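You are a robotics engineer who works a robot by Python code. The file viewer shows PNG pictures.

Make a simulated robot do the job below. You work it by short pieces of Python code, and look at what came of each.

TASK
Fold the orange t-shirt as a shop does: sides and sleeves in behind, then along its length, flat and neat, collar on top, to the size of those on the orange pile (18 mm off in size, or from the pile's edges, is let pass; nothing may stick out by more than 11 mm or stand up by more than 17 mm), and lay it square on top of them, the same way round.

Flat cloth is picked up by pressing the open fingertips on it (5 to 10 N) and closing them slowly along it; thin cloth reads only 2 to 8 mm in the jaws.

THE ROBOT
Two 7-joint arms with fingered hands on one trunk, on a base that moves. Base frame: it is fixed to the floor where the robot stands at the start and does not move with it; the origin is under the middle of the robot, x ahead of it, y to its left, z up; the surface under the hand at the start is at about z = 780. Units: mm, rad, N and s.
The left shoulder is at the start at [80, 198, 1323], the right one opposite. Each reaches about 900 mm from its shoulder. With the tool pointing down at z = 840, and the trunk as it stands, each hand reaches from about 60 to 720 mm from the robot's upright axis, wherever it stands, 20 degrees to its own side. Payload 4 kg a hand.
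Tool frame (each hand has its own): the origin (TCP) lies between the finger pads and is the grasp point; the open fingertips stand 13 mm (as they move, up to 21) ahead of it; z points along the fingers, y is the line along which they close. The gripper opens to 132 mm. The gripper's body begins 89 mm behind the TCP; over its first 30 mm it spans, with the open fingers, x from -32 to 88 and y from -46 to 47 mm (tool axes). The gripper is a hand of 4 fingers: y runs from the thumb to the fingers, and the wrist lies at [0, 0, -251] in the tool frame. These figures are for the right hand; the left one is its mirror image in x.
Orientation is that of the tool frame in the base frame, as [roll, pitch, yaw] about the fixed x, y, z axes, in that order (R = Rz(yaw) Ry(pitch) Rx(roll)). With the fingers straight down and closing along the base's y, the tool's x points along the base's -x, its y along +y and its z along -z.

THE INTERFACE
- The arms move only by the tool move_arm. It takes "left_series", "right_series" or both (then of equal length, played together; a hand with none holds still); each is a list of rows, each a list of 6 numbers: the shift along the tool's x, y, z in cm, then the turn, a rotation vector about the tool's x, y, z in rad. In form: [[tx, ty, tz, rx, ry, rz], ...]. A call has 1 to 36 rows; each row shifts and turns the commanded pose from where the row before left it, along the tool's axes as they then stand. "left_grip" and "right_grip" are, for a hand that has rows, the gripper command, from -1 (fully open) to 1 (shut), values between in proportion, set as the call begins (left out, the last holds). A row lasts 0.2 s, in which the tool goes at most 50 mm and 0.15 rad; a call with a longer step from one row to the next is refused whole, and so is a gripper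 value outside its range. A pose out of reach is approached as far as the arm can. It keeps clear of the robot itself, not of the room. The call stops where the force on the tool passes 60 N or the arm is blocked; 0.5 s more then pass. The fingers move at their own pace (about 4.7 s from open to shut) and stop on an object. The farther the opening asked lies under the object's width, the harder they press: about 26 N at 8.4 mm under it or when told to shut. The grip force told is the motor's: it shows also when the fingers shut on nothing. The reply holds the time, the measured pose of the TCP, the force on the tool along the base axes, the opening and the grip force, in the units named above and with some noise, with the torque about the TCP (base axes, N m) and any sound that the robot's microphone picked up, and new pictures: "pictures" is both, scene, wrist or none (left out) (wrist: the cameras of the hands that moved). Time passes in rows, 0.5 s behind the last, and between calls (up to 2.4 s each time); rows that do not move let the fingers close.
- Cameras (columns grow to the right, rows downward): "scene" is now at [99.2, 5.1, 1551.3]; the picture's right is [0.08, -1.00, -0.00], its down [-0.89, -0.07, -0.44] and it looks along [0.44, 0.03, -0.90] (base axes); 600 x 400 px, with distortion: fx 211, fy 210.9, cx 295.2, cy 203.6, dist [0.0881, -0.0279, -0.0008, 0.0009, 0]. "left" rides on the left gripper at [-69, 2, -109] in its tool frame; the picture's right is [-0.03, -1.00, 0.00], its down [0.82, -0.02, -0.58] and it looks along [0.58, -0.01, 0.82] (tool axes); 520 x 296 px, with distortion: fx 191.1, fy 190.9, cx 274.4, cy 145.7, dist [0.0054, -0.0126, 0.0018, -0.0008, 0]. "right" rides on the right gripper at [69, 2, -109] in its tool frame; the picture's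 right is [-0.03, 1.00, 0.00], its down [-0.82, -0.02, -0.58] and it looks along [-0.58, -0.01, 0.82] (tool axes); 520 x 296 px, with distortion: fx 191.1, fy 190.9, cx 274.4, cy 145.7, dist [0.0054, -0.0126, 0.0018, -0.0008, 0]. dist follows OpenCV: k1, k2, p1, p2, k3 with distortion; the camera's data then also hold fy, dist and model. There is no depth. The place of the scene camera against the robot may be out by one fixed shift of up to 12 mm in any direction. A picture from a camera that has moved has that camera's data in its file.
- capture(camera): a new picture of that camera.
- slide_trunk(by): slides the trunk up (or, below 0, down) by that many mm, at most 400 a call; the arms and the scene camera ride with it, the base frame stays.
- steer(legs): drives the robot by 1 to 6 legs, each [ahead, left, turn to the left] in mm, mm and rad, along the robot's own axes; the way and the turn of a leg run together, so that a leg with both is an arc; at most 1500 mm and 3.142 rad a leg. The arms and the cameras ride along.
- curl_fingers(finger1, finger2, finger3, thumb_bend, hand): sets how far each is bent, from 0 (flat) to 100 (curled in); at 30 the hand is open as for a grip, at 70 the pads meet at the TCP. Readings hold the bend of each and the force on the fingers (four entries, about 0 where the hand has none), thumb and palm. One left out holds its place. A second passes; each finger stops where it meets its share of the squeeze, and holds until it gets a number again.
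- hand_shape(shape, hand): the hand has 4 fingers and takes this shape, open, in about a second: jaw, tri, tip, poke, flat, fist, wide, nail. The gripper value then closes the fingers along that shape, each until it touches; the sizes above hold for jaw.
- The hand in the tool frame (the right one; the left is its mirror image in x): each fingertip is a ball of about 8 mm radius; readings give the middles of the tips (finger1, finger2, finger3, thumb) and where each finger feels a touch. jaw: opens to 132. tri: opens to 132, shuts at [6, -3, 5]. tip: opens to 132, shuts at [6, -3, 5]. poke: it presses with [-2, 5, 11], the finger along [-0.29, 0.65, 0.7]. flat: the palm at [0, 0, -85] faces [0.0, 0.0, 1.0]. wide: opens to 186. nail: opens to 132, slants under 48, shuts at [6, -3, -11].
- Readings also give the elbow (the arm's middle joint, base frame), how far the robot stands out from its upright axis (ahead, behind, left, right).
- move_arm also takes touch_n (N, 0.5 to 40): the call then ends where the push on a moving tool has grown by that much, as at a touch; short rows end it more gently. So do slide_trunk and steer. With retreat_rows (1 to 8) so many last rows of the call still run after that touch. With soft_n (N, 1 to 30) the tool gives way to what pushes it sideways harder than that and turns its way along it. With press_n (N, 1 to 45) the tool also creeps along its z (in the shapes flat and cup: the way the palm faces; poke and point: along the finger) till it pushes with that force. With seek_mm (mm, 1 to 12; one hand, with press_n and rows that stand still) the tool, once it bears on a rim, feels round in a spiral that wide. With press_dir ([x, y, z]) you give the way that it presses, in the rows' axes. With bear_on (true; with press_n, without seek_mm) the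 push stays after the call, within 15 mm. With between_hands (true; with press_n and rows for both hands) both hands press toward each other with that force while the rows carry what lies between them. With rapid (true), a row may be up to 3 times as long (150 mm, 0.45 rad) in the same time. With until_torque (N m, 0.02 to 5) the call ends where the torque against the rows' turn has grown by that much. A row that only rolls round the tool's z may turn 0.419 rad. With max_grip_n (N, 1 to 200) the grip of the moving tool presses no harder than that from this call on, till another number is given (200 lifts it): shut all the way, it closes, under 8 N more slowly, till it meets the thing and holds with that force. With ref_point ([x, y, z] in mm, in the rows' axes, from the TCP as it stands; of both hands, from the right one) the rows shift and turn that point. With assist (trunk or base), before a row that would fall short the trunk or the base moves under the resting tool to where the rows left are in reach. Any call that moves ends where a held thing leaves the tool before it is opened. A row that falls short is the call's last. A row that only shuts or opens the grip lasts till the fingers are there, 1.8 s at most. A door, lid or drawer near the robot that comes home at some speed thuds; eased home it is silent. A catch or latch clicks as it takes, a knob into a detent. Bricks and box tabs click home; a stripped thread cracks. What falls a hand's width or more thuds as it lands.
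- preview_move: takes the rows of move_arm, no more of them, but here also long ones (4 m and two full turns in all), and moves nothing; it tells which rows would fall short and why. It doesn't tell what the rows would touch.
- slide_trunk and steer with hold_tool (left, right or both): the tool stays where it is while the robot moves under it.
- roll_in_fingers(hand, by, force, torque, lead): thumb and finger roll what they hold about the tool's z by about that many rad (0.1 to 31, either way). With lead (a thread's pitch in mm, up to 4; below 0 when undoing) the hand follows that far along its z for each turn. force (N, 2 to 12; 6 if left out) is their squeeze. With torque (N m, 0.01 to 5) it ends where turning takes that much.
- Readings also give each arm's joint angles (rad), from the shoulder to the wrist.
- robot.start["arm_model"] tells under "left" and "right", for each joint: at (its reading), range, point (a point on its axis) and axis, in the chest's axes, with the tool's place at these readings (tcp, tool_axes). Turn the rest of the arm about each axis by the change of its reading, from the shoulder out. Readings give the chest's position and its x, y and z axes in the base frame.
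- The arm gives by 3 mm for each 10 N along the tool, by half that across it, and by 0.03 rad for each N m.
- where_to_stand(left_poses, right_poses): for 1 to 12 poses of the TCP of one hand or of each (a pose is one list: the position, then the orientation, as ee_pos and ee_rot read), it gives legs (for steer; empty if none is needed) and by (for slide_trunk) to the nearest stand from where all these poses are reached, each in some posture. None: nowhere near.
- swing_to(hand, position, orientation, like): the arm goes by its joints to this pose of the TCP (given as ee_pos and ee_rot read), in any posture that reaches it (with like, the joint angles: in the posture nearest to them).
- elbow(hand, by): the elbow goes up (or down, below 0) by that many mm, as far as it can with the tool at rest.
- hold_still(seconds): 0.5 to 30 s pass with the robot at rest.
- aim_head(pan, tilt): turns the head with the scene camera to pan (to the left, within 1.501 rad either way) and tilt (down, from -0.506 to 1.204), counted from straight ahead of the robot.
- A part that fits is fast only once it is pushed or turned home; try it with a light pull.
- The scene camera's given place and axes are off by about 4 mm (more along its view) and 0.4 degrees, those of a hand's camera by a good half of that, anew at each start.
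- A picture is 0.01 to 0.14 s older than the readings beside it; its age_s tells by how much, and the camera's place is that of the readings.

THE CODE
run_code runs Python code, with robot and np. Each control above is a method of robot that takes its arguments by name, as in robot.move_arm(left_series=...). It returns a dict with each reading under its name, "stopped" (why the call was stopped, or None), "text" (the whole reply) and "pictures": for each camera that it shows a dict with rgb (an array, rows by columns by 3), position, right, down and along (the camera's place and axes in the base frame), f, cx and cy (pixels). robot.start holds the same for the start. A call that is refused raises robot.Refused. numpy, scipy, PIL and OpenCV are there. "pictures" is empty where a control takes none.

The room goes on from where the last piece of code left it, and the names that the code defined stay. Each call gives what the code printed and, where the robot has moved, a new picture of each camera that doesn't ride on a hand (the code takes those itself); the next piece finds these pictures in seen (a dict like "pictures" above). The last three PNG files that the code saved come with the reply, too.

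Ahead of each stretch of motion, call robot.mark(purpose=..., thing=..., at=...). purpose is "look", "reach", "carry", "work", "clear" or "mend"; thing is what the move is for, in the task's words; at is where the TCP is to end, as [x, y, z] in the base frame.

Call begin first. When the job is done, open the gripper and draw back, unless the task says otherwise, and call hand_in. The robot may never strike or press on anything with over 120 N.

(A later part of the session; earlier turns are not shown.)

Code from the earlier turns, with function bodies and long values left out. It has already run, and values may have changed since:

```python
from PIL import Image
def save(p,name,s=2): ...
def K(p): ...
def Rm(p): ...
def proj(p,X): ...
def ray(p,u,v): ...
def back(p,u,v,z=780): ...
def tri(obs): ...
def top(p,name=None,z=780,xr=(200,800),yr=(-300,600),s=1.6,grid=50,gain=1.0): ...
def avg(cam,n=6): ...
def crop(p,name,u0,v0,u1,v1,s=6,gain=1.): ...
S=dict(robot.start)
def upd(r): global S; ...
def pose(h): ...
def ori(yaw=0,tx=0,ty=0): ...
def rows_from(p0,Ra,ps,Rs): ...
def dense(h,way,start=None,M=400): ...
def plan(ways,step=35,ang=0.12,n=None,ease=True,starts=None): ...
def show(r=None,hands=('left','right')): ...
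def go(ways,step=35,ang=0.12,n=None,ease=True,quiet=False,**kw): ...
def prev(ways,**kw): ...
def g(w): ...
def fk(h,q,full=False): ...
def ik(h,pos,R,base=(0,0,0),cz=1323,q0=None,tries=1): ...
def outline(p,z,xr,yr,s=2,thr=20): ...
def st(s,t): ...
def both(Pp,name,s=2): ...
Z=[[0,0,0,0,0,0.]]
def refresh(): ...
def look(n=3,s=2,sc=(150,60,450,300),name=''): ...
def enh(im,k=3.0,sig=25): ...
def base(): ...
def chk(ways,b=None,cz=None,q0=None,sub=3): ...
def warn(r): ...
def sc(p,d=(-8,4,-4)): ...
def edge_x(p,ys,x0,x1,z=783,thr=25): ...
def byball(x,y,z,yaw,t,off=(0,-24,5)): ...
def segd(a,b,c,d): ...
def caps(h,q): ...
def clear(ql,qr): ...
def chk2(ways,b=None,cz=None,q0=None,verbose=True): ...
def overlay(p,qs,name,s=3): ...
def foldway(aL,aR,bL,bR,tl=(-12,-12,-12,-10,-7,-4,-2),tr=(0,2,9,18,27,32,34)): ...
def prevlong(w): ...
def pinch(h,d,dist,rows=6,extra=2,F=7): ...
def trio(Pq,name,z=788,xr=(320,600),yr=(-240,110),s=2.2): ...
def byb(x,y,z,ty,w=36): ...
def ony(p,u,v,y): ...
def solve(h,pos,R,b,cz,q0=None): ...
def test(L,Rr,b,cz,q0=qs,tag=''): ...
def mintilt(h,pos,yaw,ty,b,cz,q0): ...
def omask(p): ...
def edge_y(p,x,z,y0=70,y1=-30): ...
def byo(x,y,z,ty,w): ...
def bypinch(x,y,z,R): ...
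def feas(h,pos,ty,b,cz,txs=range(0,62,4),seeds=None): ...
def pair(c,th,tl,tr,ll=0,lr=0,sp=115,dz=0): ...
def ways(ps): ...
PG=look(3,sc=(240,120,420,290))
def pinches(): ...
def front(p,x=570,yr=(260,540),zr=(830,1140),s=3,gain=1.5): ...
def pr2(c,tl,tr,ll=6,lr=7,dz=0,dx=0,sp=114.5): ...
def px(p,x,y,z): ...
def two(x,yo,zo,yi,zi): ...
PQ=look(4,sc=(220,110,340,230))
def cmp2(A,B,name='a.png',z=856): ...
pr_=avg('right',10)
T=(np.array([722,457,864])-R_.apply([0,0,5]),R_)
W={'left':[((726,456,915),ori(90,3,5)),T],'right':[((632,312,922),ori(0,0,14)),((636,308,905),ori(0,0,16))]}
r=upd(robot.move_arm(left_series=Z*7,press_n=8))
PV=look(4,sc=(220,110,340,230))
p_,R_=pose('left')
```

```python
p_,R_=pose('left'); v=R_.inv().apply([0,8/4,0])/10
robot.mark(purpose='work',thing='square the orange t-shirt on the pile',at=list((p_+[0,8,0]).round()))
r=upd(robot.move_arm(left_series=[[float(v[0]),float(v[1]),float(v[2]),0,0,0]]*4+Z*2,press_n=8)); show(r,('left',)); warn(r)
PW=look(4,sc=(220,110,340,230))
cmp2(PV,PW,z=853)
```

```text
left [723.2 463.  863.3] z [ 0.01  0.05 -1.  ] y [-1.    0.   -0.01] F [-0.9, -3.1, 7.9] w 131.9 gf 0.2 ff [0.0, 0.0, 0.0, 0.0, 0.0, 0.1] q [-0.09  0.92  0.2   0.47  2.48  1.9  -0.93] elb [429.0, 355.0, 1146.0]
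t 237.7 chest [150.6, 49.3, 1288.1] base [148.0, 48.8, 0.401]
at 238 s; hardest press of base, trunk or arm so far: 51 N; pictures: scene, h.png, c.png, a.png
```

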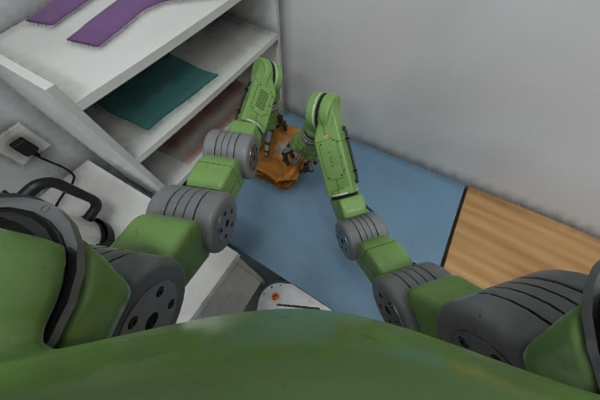

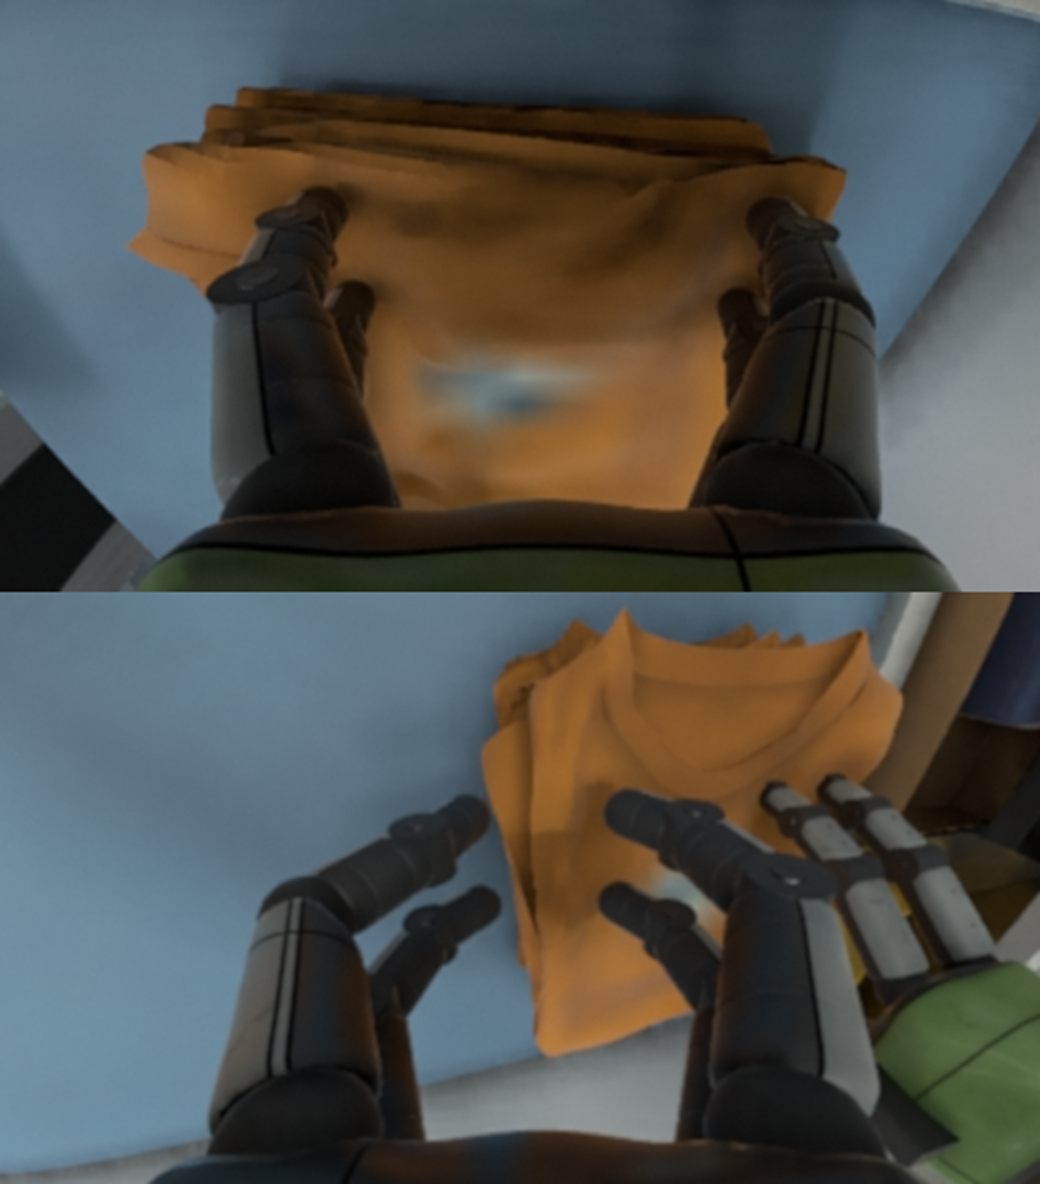

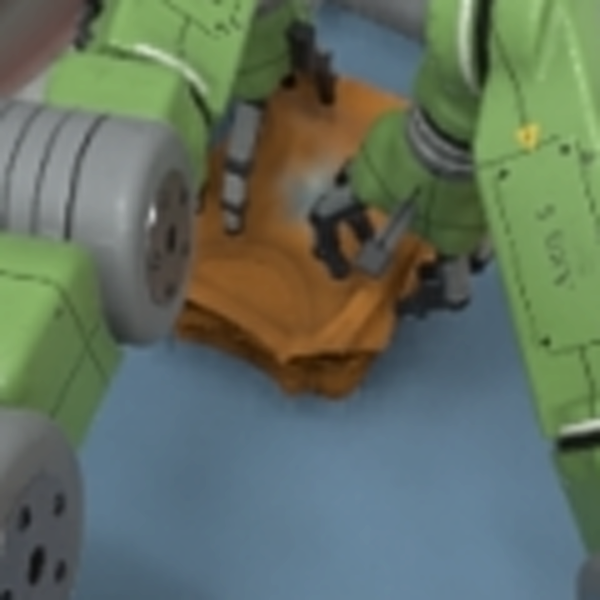

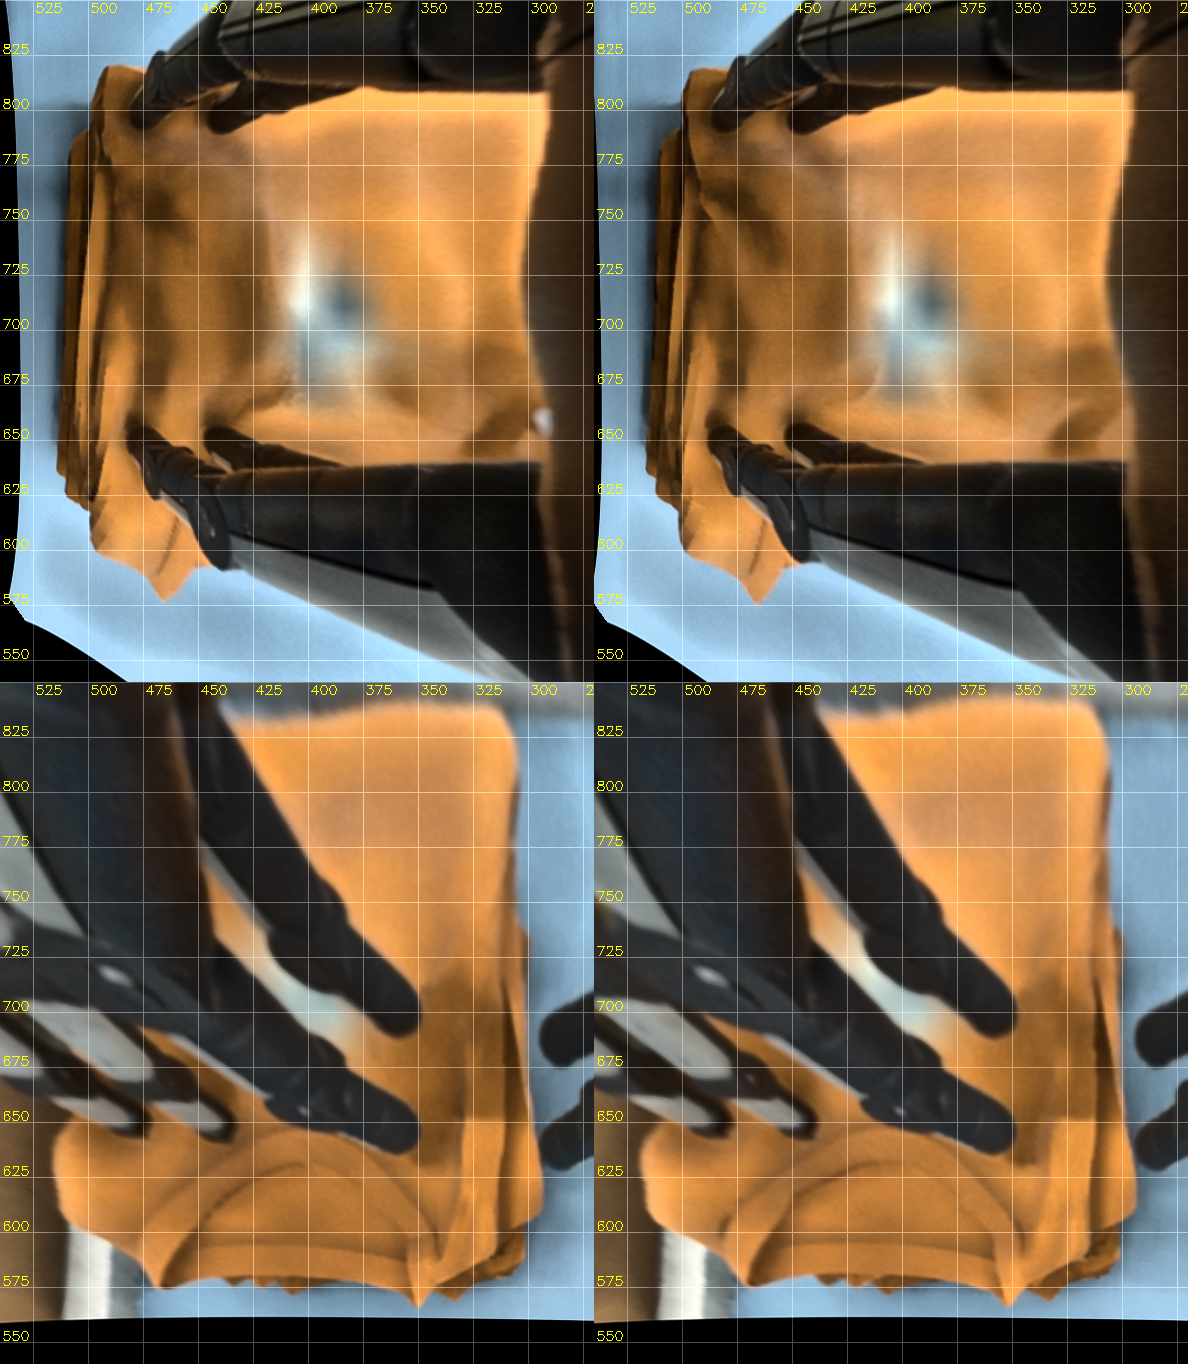

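```python
def byouter(x,y,z,ty,w):
    R=ori(0,0,ty); return (np.array([x,y,z])-R.apply([0,-(w/2+8),5]),R)
w=56
W={'right':[byouter(632,301,878,27,w),byouter(631,303,850,30,w)]}
q=chk2({'left':[pose('left')]*3,'right':W['right']+[byouter(631,336,849,30,w)]}); r=prev(W,step=10,ang=0.06); assert 'every row is in reach' in r['text']
robot.mark(purpose='reach',thing='hem corner of the orange t-shirt, to tuck it in',at=list(W['right'][-1][0].round()))
r=go(W,step=10,ang=0.06,right_grip=g(w)); warn(r); show(r,('left',))
PX=look(4,sc=(220,110,340,230))
p_,R_=pose('right'); print([(p_+R_.apply(t)).round(1) for t in S['right_fingertips']])
crop(PX['right'],'a.png',170,20,380,260,5,1.6)
```

```text
0 {'left': np.float64(0.0), 'right': np.float64(0.0)} (72, 'fb', 'wr') [-0.08  0.92  0.2   0.47  2.49  1.91 -0.93] [-0.36  0.24  0.42  1.39  2.76  2.1   1.72] uaL [ 212.  186. -102.] uaR [ 117. -183. -163.]
1 {'left': np.float64(0.0), 'right': np.float64(2.1)} (90, 'fb', 'wr') [-0.08  0.92  0.2   0.47  2.49  1.91 -0.93] [-0.35  0.5  -0.21  1.74  2.83  2.02  1.75] uaL [ 212.  186. -102.] uaR [ 154. -170. -147.]
2 {'left': np.float64(0.0), 'right': np.float64(5.1)} (60, 'fb', 'wr') [-0.08  0.92  0.2   0.47  2.49  1.91 -0.93] [-0.41  0.57 -0.21  1.63  2.83  1.96  1.82] uaL [ 212.  186. -102.] uaR [ 162. -162. -141.]
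9 rows
every row is in reach
right fingertips at the last pose, as now bent (base frame): [[614.0, 358.0, 880.0], [650.0, 359.0, 879.0], [650.0, 313.0, 854.0], [614.0, 313.0, 854.0]]
right [631.7 331.2 873.1] z [ 0.    0.5  -0.87] y [-0.    0.87  0.5 ] F [-0.7, -0.4, 2.5] w 55.5 gf 0.0 ff [0.0, 0.1, 0.0, 0.0, 0.0, 0.0] q [-0.34  0.23  0.31  1.46  2.86  1.98  1.76] elb [415.0, 6.0, 997.0]
t 240.4 chest [150.6, 49.1, 1284.5] base [148.0, 48.8, 0.401]
left [723.7 463.1 863.7] z [ 0.01  0.05 -1.  ] y [-1.    0.01 -0.01] F [0.3, -2.4, 8.3] w 131.9 gf 0.1 ff [0.0, 0.0, 0.0, 0.0, 0.0, 0.0] q [-0.09  0.91  0.26  0.42  2.49  1.89 -0.93] elb [429.0, 356.0, 1148.0]
t 240.4 chest [150.6, 49.1, 1284.5] base [148.0, 48.8, 0.401]
[array([613.8, 364.3, 887. ]), array([649.8, 364.5, 886. ]), array([649.3, 302.7, 850. ]), array([613.7, 302.1, 850.4])]
at 241 s; hardest press of base, trunk or arm so far: 51 N; pictures: scene, h.png, c.png, a.png
```

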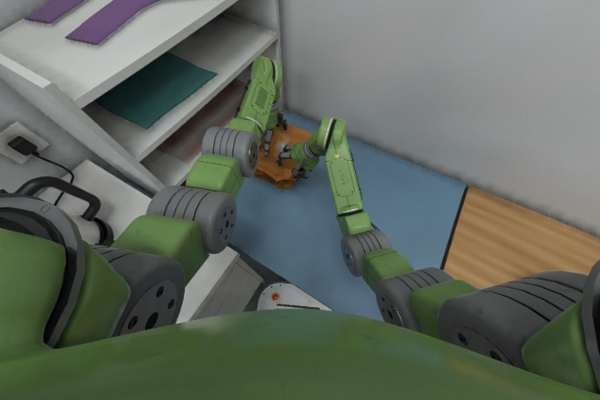

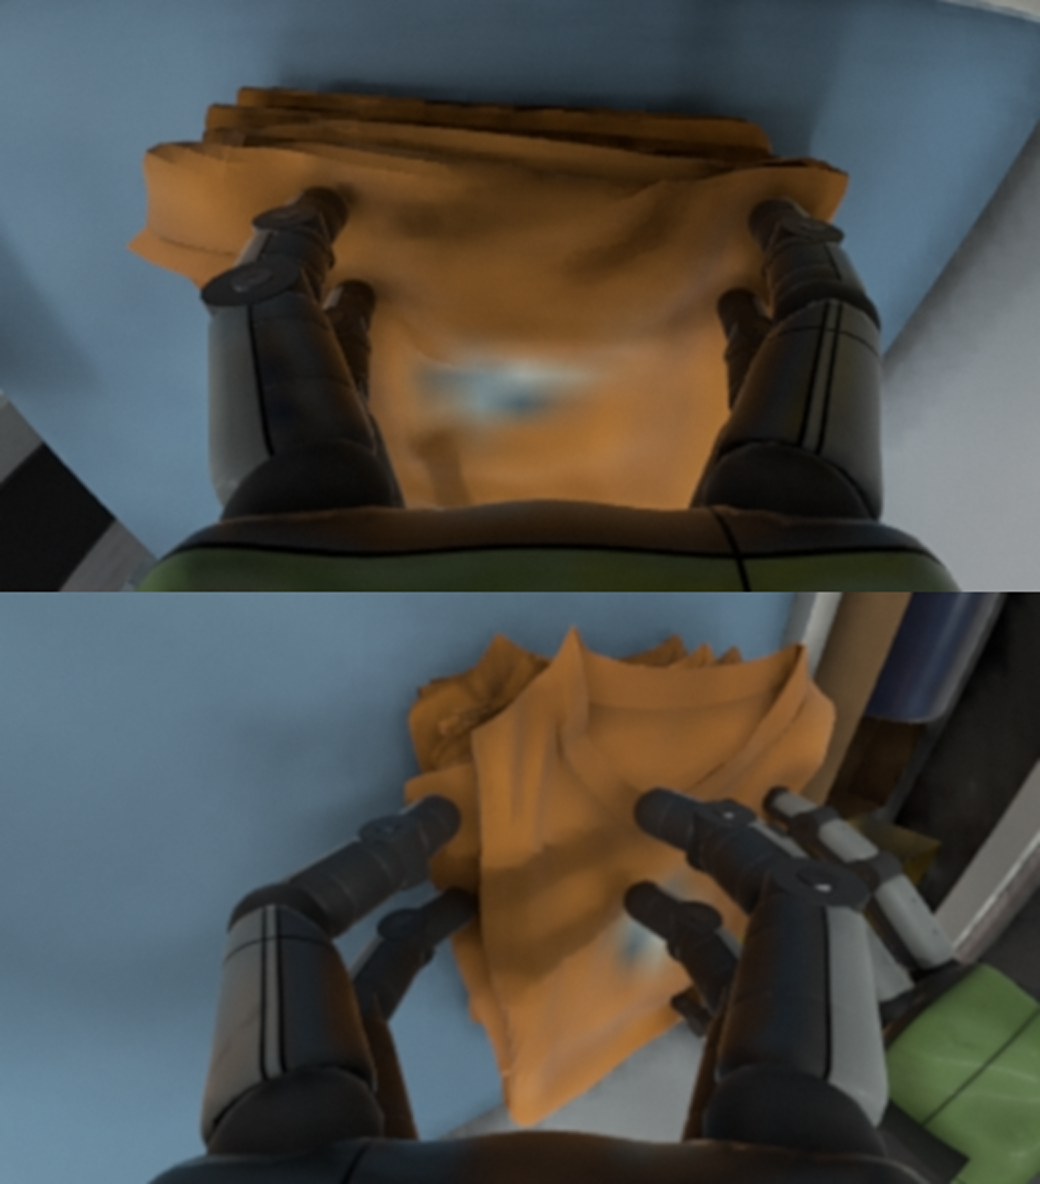

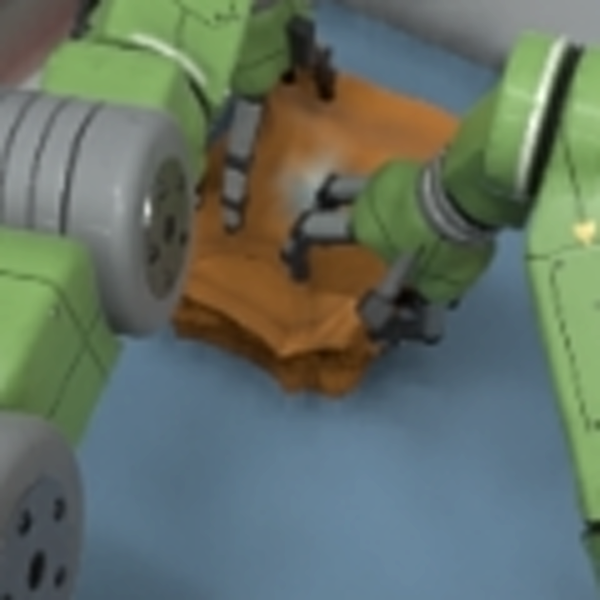

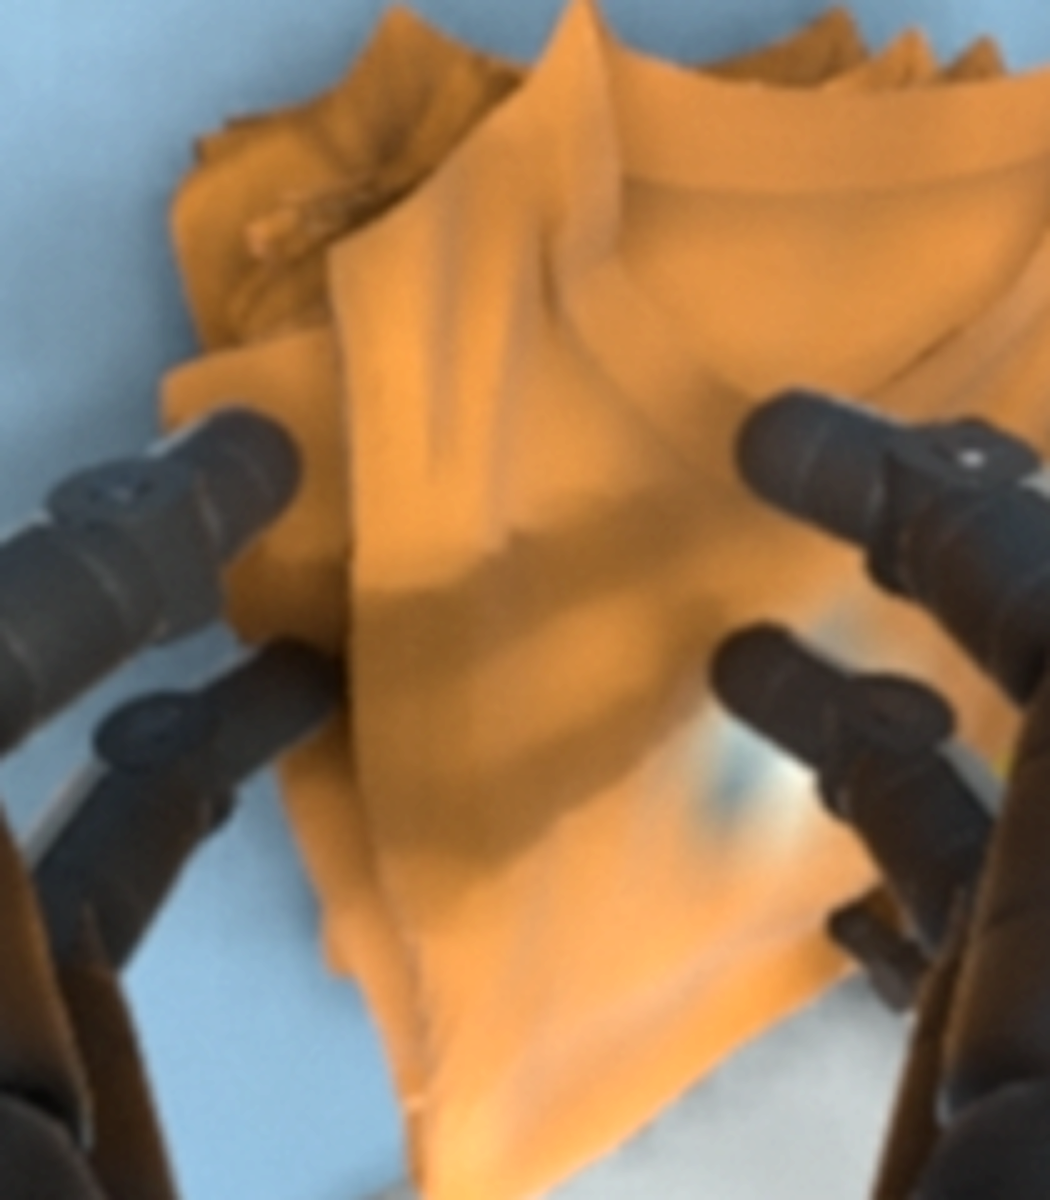

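```python
W={'right':[byouter(631,318,849.5,28.5,w),byouter(631,333,849.5,27.5,w)]}
r=prev(W,n=8,ease=False); assert 'every row is in reach' in r['text']
robot.mark(purpose='work',thing='tuck in the hem corner of the orange t-shirt',at=list(W['right'][-1][0].round()))
r=go(W,n=8,ease=False); warn(r); show(r,('left',))
PY=look(4,sc=(220,110,340,230))
p_,R_=pose('right'); print([(p_+R_.apply(t)).round(1) for t in S['right_fingertips']])
crop(PY['right'],'a.png',130,20,380,260,5,1.6)
```

```text
8 rows
every row is in reach
right fingertips at the last pose, as now bent (base frame): [[613.0, 399.0, 881.0], [649.0, 399.0, 880.0], [649.0, 335.0, 848.0], [613.0, 335.0, 848.0]]
right [630.5 364.  870.6] z [-0.    0.46 -0.89] y [-0.    0.89  0.46] F [-2.2, -1.6, 1.8] w 35.0 gf 1.2 ff [0.0, 0.1, 0.0, 0.0, 0.0, 0.1] q [-0.4   0.34  0.28  1.34  2.83  1.96  1.81] elb [426.0, 32.0, 1011.0]
t 243.0 chest [151.1, 50.7, 1284.5] base [148.0, 48.9, 0.401]
left [724.4 466.9 863.5] z [ 0.01  0.05 -1.  ] y [-1.    0.01 -0.01] F [2.2, 2.3, 6.2] w 130.3 gf 0.1 ff [0.0, 0.0, 0.1, 0.0, 0.1, 0.0] q [-0.09  0.91  0.26  0.42  2.49  1.89 -0.93] elb [429.0, 356.0, 1149.0]
t 243.0 chest [151.1, 50.7, 1284.5] base [148.0, 48.9, 0.401]
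[array([612.7, 386.4, 876.7]), array([648.7, 385.6, 876.2]), array([649. , 343.4, 854.2]), array([612. , 344.5, 854.2])]
at 244 s; hardest press of base, trunk or arm so far: 51 N; pictures: scene, h.png, c.png, a.png
```

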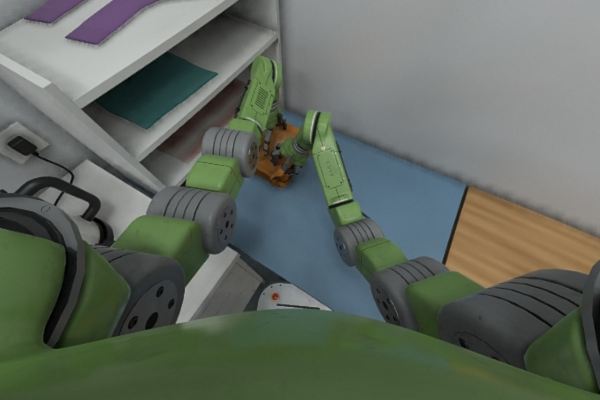

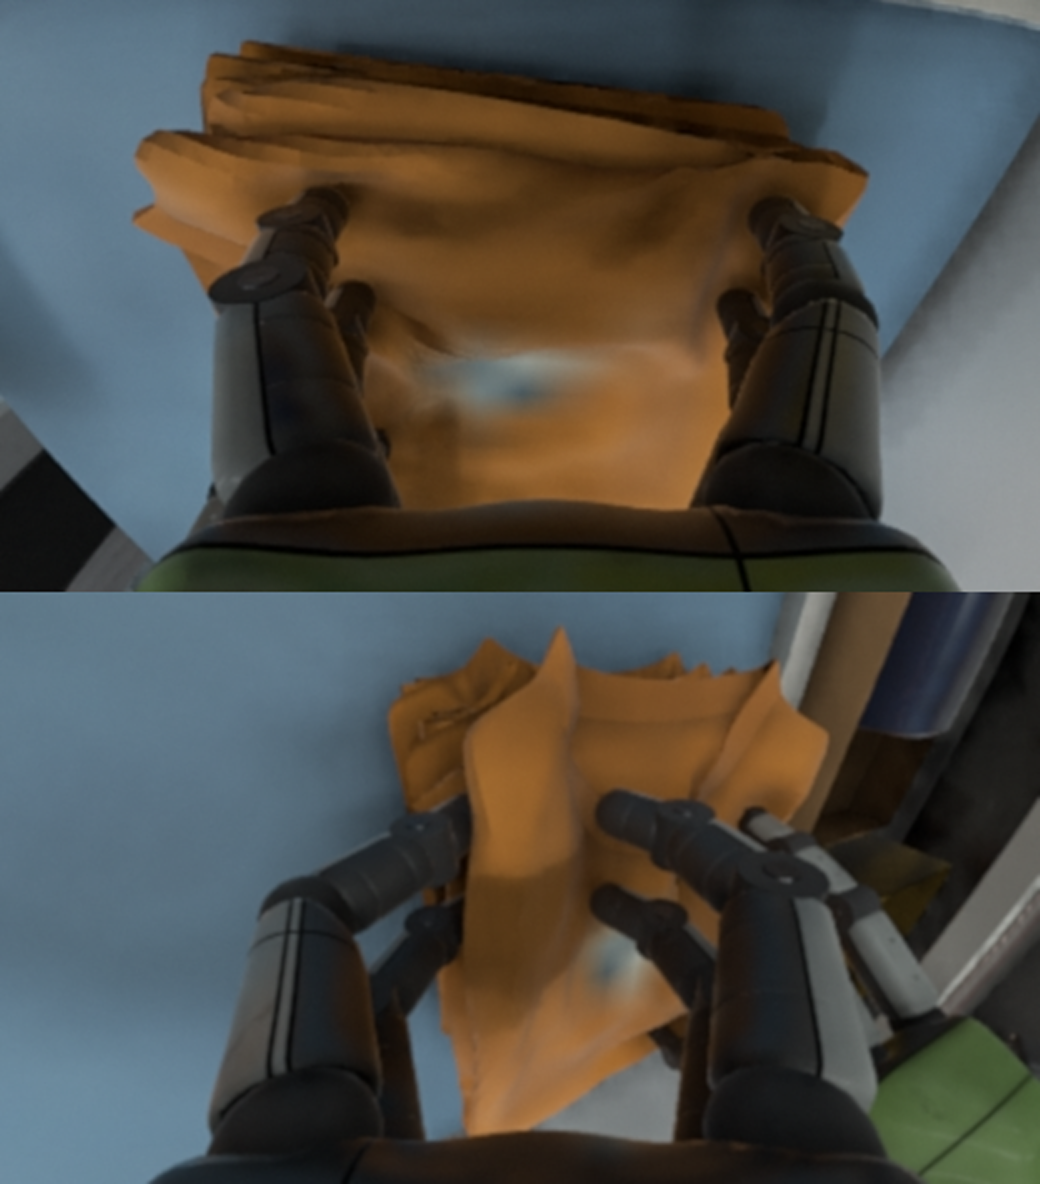

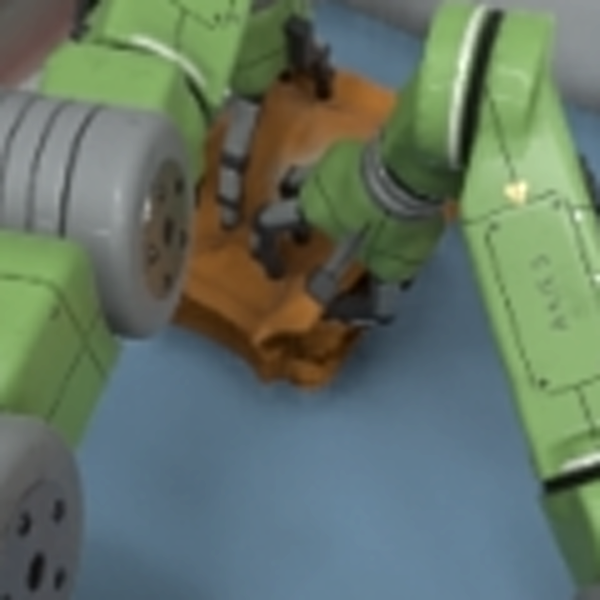

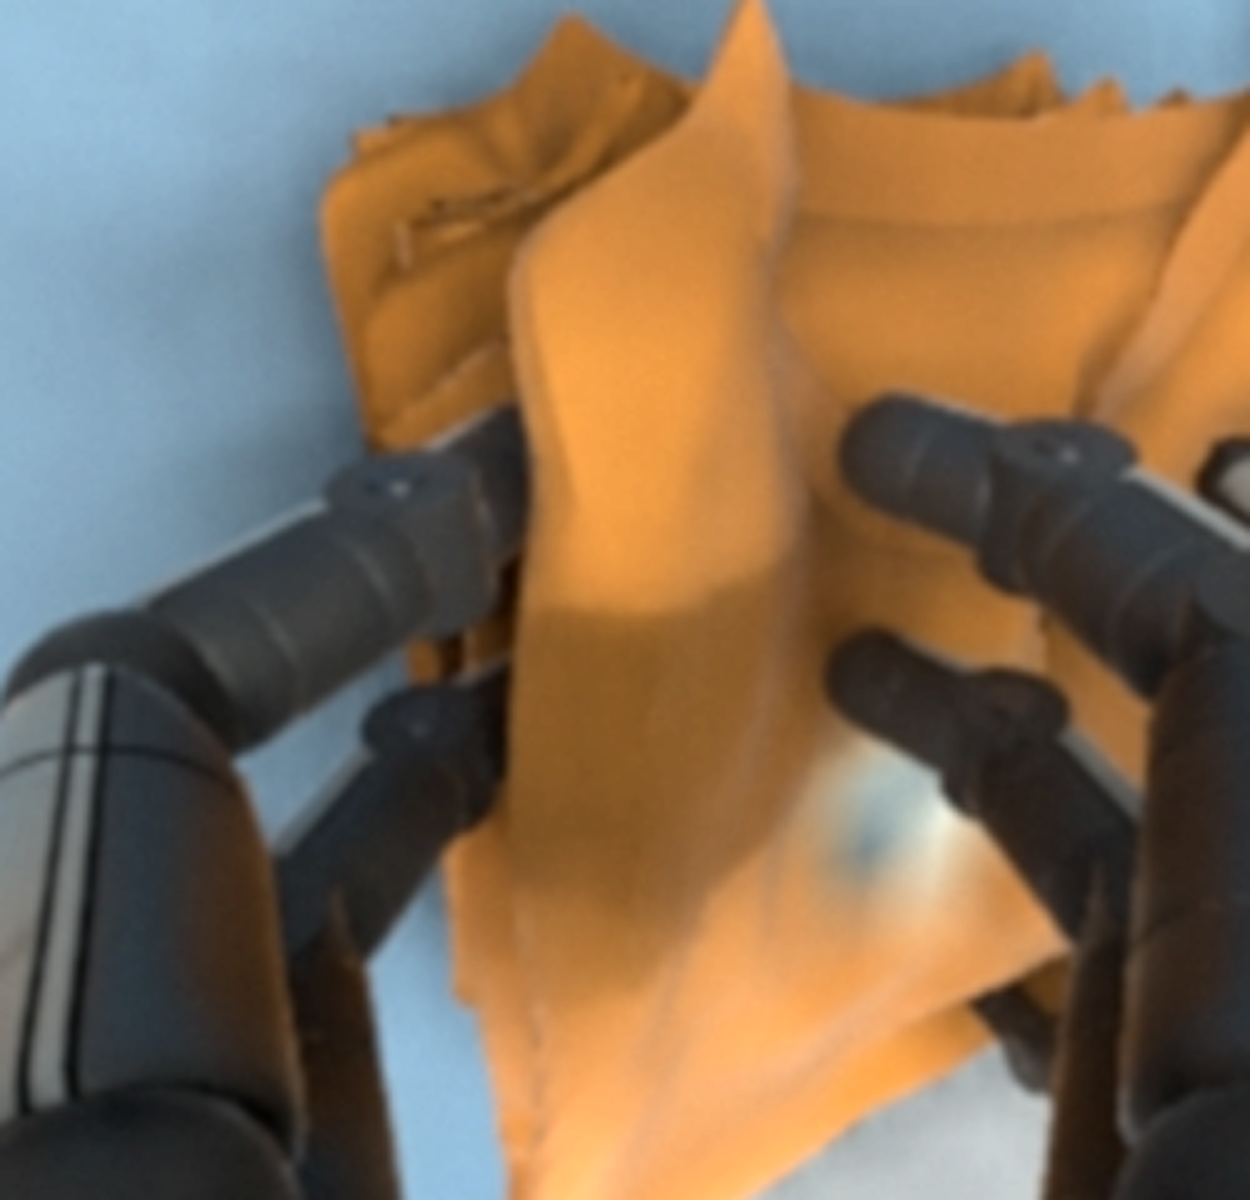

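```python
print(r['text'][:1200])
PY['scene']=avg('scene',8); 
kw=dict(xr=(540,850),yr=(270,560),s=2.2,grid=25,z=810)
ims=[[top(Q['left'],gain=1.8,**kw) for Q in (PX,PY)],[top(Q['right'],gain=1.5,**kw) for Q in (PX,PY)]]
Image.fromarray(enh(np.vstack([np.hstack(i) for i in ims]),2)).save('a.png')
kw=dict(xr=(520,850),yr=(260,560),s=2.2,grid=25,z=800)
Image.fromarray(enh(np.hstack([top(sc(Q['scene']),gain=1.6,**kw) for Q in (PX,PY)]),2)).save('c.png')
```

```text
t: 243.0
left_ee_pos: [724.4, 466.9, 863.5]
left_ee_rot: [-3.133, 0.054, -1.578]
left_wrist_force: [2.2, 2.3, 6.2]
left_moment: [0.03, 0.01, -0.14]
left_grip_width: 130.3
left_finger_force: 0.1
left_shape: jaw
left_bend: [30.0, 30.0, 30.0, 31.0]
left_finger forces: [0.0, 0.0, 0.1, 0.0, 0.1, 0.0]
left_fingertips: [[-18.0, 73.8, 5.1], [17.7, 73.2, 5.6], [17.6, -72.7, 5.1], [-18.3, -72.9, 5.8]]
left_joint angles: [-0.089, 0.909, 0.257, 0.417, 2.489, 1.89, -0.93]
left_elbow: [429.0, 356.0, 1149.0]
right_ee_pos: [630.5, 364.0, 870.6]
right_ee_rot: [2.663, -0.002, -3.138]
right_wrist_force: [-2.2, -1.6, 1.8]
right_moment: [0.08, -0.48, -0.22]
right_grip_width: 35.0
right_finger_force: 1.2
right_shape: jaw
right_bend: [61.0, 61.0, 59.0, 59.0]
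right_finger forces: [0.0, 0.1, 0.0, 0.0, 0.0, 0.1]
right_fingertips: [[17.7, 22.7, 5.0], [-18.3, 21.7, 4.9], [-18.5, -25.9, 5.0], [18.5, -24.8, 5.6]]
right_joint angles: [-0.405, 0.339, 0.284, 1.342, 2.827, 1.958, 1.81]
right_elbow: [426.0, 32.0, 1011.0]
right joints allow a turn about the tool's z of: [1.047, -4.712]
trunk travel left (down, up): [-694.0, 146.0]
robot x, y, heading: [148.0, 48.9, 0.401]
stands out: [780.0, 280.0, 280.0, 290.0]
ches
at 244 s; hardest press of base, trunk or arm so far: 51 N; pictures: a.png, c.png
```

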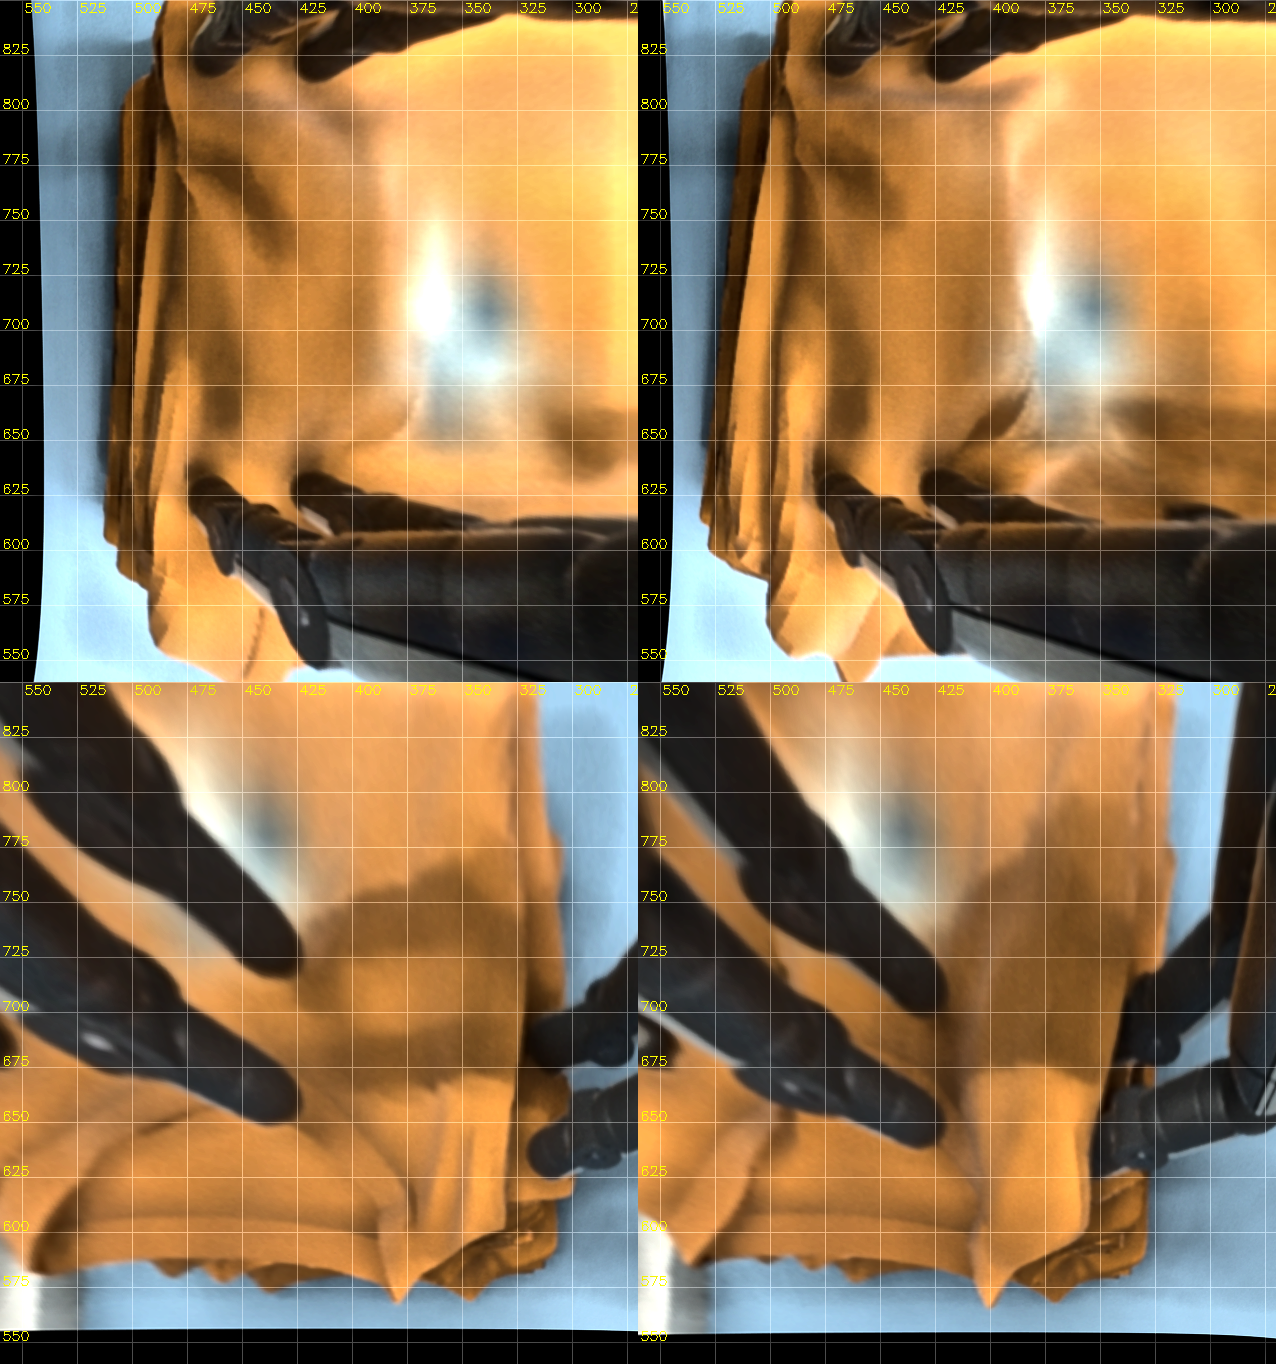

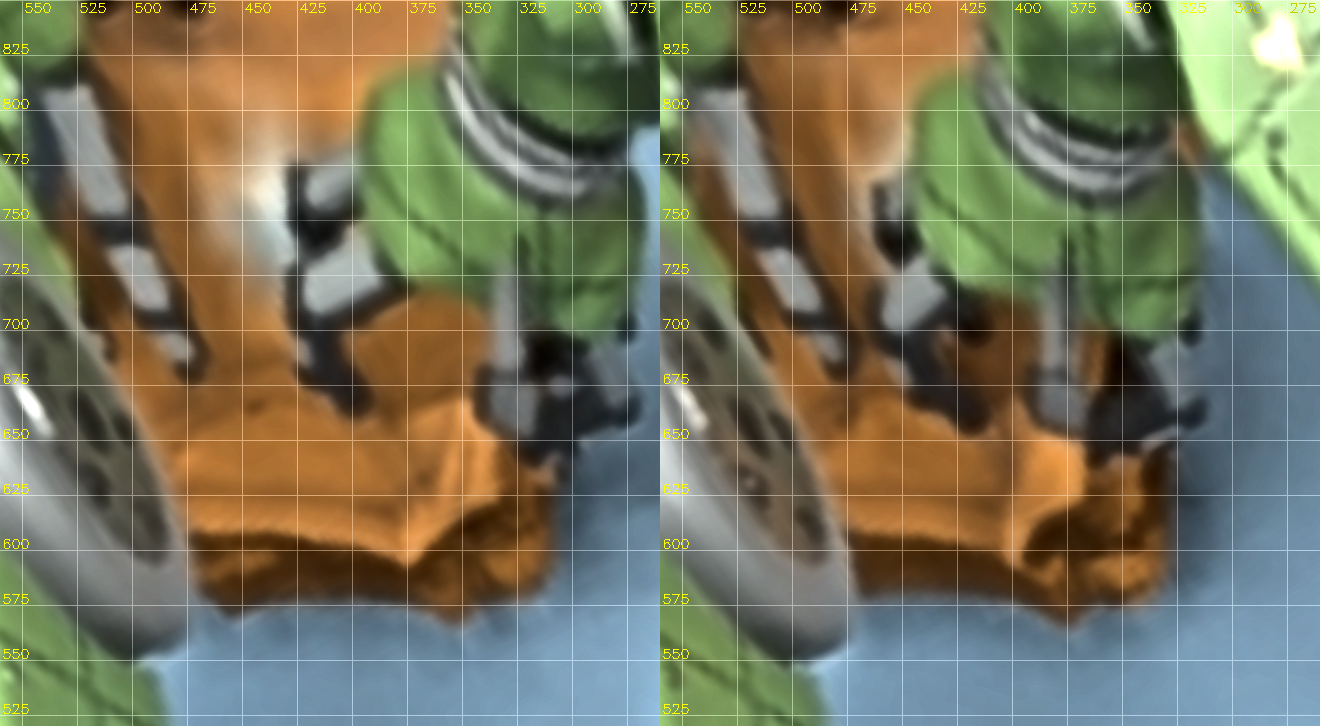

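```python
R_=ori(85,0,9); T=(np.array([724,479.5,864])-R_.apply([0,0,5]),R_)
pl,Rl=pose('left')
W={'left':[(pl+[0,1,3.5],Rl),T]}
q=chk2({'left':W['left'],'right':[pose('right')]*2}); r=prev(W,n=7,ease=False); assert 'every row is in reach' in r['text']
print('camera corner',(T[0]+T[1].apply([-88,0,-89])).round())
robot.mark(purpose='mend',thing='square the top half of the orange t-shirt on the shifted pile',at=list(T[0].round()))
r=go(W,n=7,ease=False); warn(r); show(r,('right',))
PZ=look(4,sc=(220,110,340,230))
for h in ('left','right'):
    p_,R_=pose(h); print([(p_+R_.apply(t)).round(1) for t in S[h+'_fingertips']])
cmp2(PY,PZ,z=853)
```

```text
0 {'left': np.float64(0.0), 'right': np.float64(0.0)} (61, 'fb', 'wr') [-0.08  0.9   0.27  0.42  2.48  1.9  -0.94] [-0.41  0.34  0.28  1.33  2.83  1.95  1.81] uaL [ 210.  187. -104.] uaR [ 131. -175. -158.]
1 {'left': np.float64(0.0), 'right': np.float64(0.0)} (50, 'fb', 'wr') [-0.11  0.87  0.3   0.42  2.39  1.88 -0.99] [-0.41  0.34  0.28  1.33  2.83  1.95  1.81] uaL [ 207.  184. -108.] uaR [ 131. -175. -158.]
7 rows
every row is in reach
left fingertips at the last pose, as now bent (base frame): [[650.0, 501.0, 865.0], [647.0, 466.0, 859.0], [794.0, 454.0, 857.0], [797.0, 490.0, 863.0]]
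camera corner [732. 551. 971.]
left [722.6 476.3 866.1] z [-0.    0.16 -0.99] y [-1.    0.09  0.02] F [0.2, -1.2, 3.6] w 131.1 gf 0.0 ff [0.0, 0.0, 0.1, 0.1, 0.1, 0.0] q [-0.11  0.87  0.3   0.43  2.39  1.88 -0.98] elb [427.0, 348.0, 1144.0]
t 245.5 chest [151.0, 49.8, 1284.5] base [148.0, 48.8, 0.401]
right [630.4 363.3 870.5] z [-0.    0.46 -0.89] y [-0.    0.89  0.46] F [-1.9, -1.1, 1.4] w 34.2 gf 0.5 ff [0.1, 0.0, 0.0, 0.0, 0.1, 0.1] q [-0.4   0.34  0.28  1.34  2.83  1.96  1.81] elb [425.0, 32.0, 1011.0]
t 245.5 chest [151.0, 49.8, 1284.5] base [148.0, 48.8, 0.401]
[array([650.8, 501.2, 863.5]), array([647.9, 465.5, 859.3]), array([796. , 452.9, 857.2]), array([798.5, 489.3, 863. ])]
[array([612.6, 385.7, 876.6]), array([648.6, 384.9, 876.1]), array([648.2, 343.8, 854.2]), array([611.9, 343.8, 854.1])]
at 247 s; hardest press of base, trunk or arm so far: 51 N; pictures: scene, h.png, c.png, a.png
```

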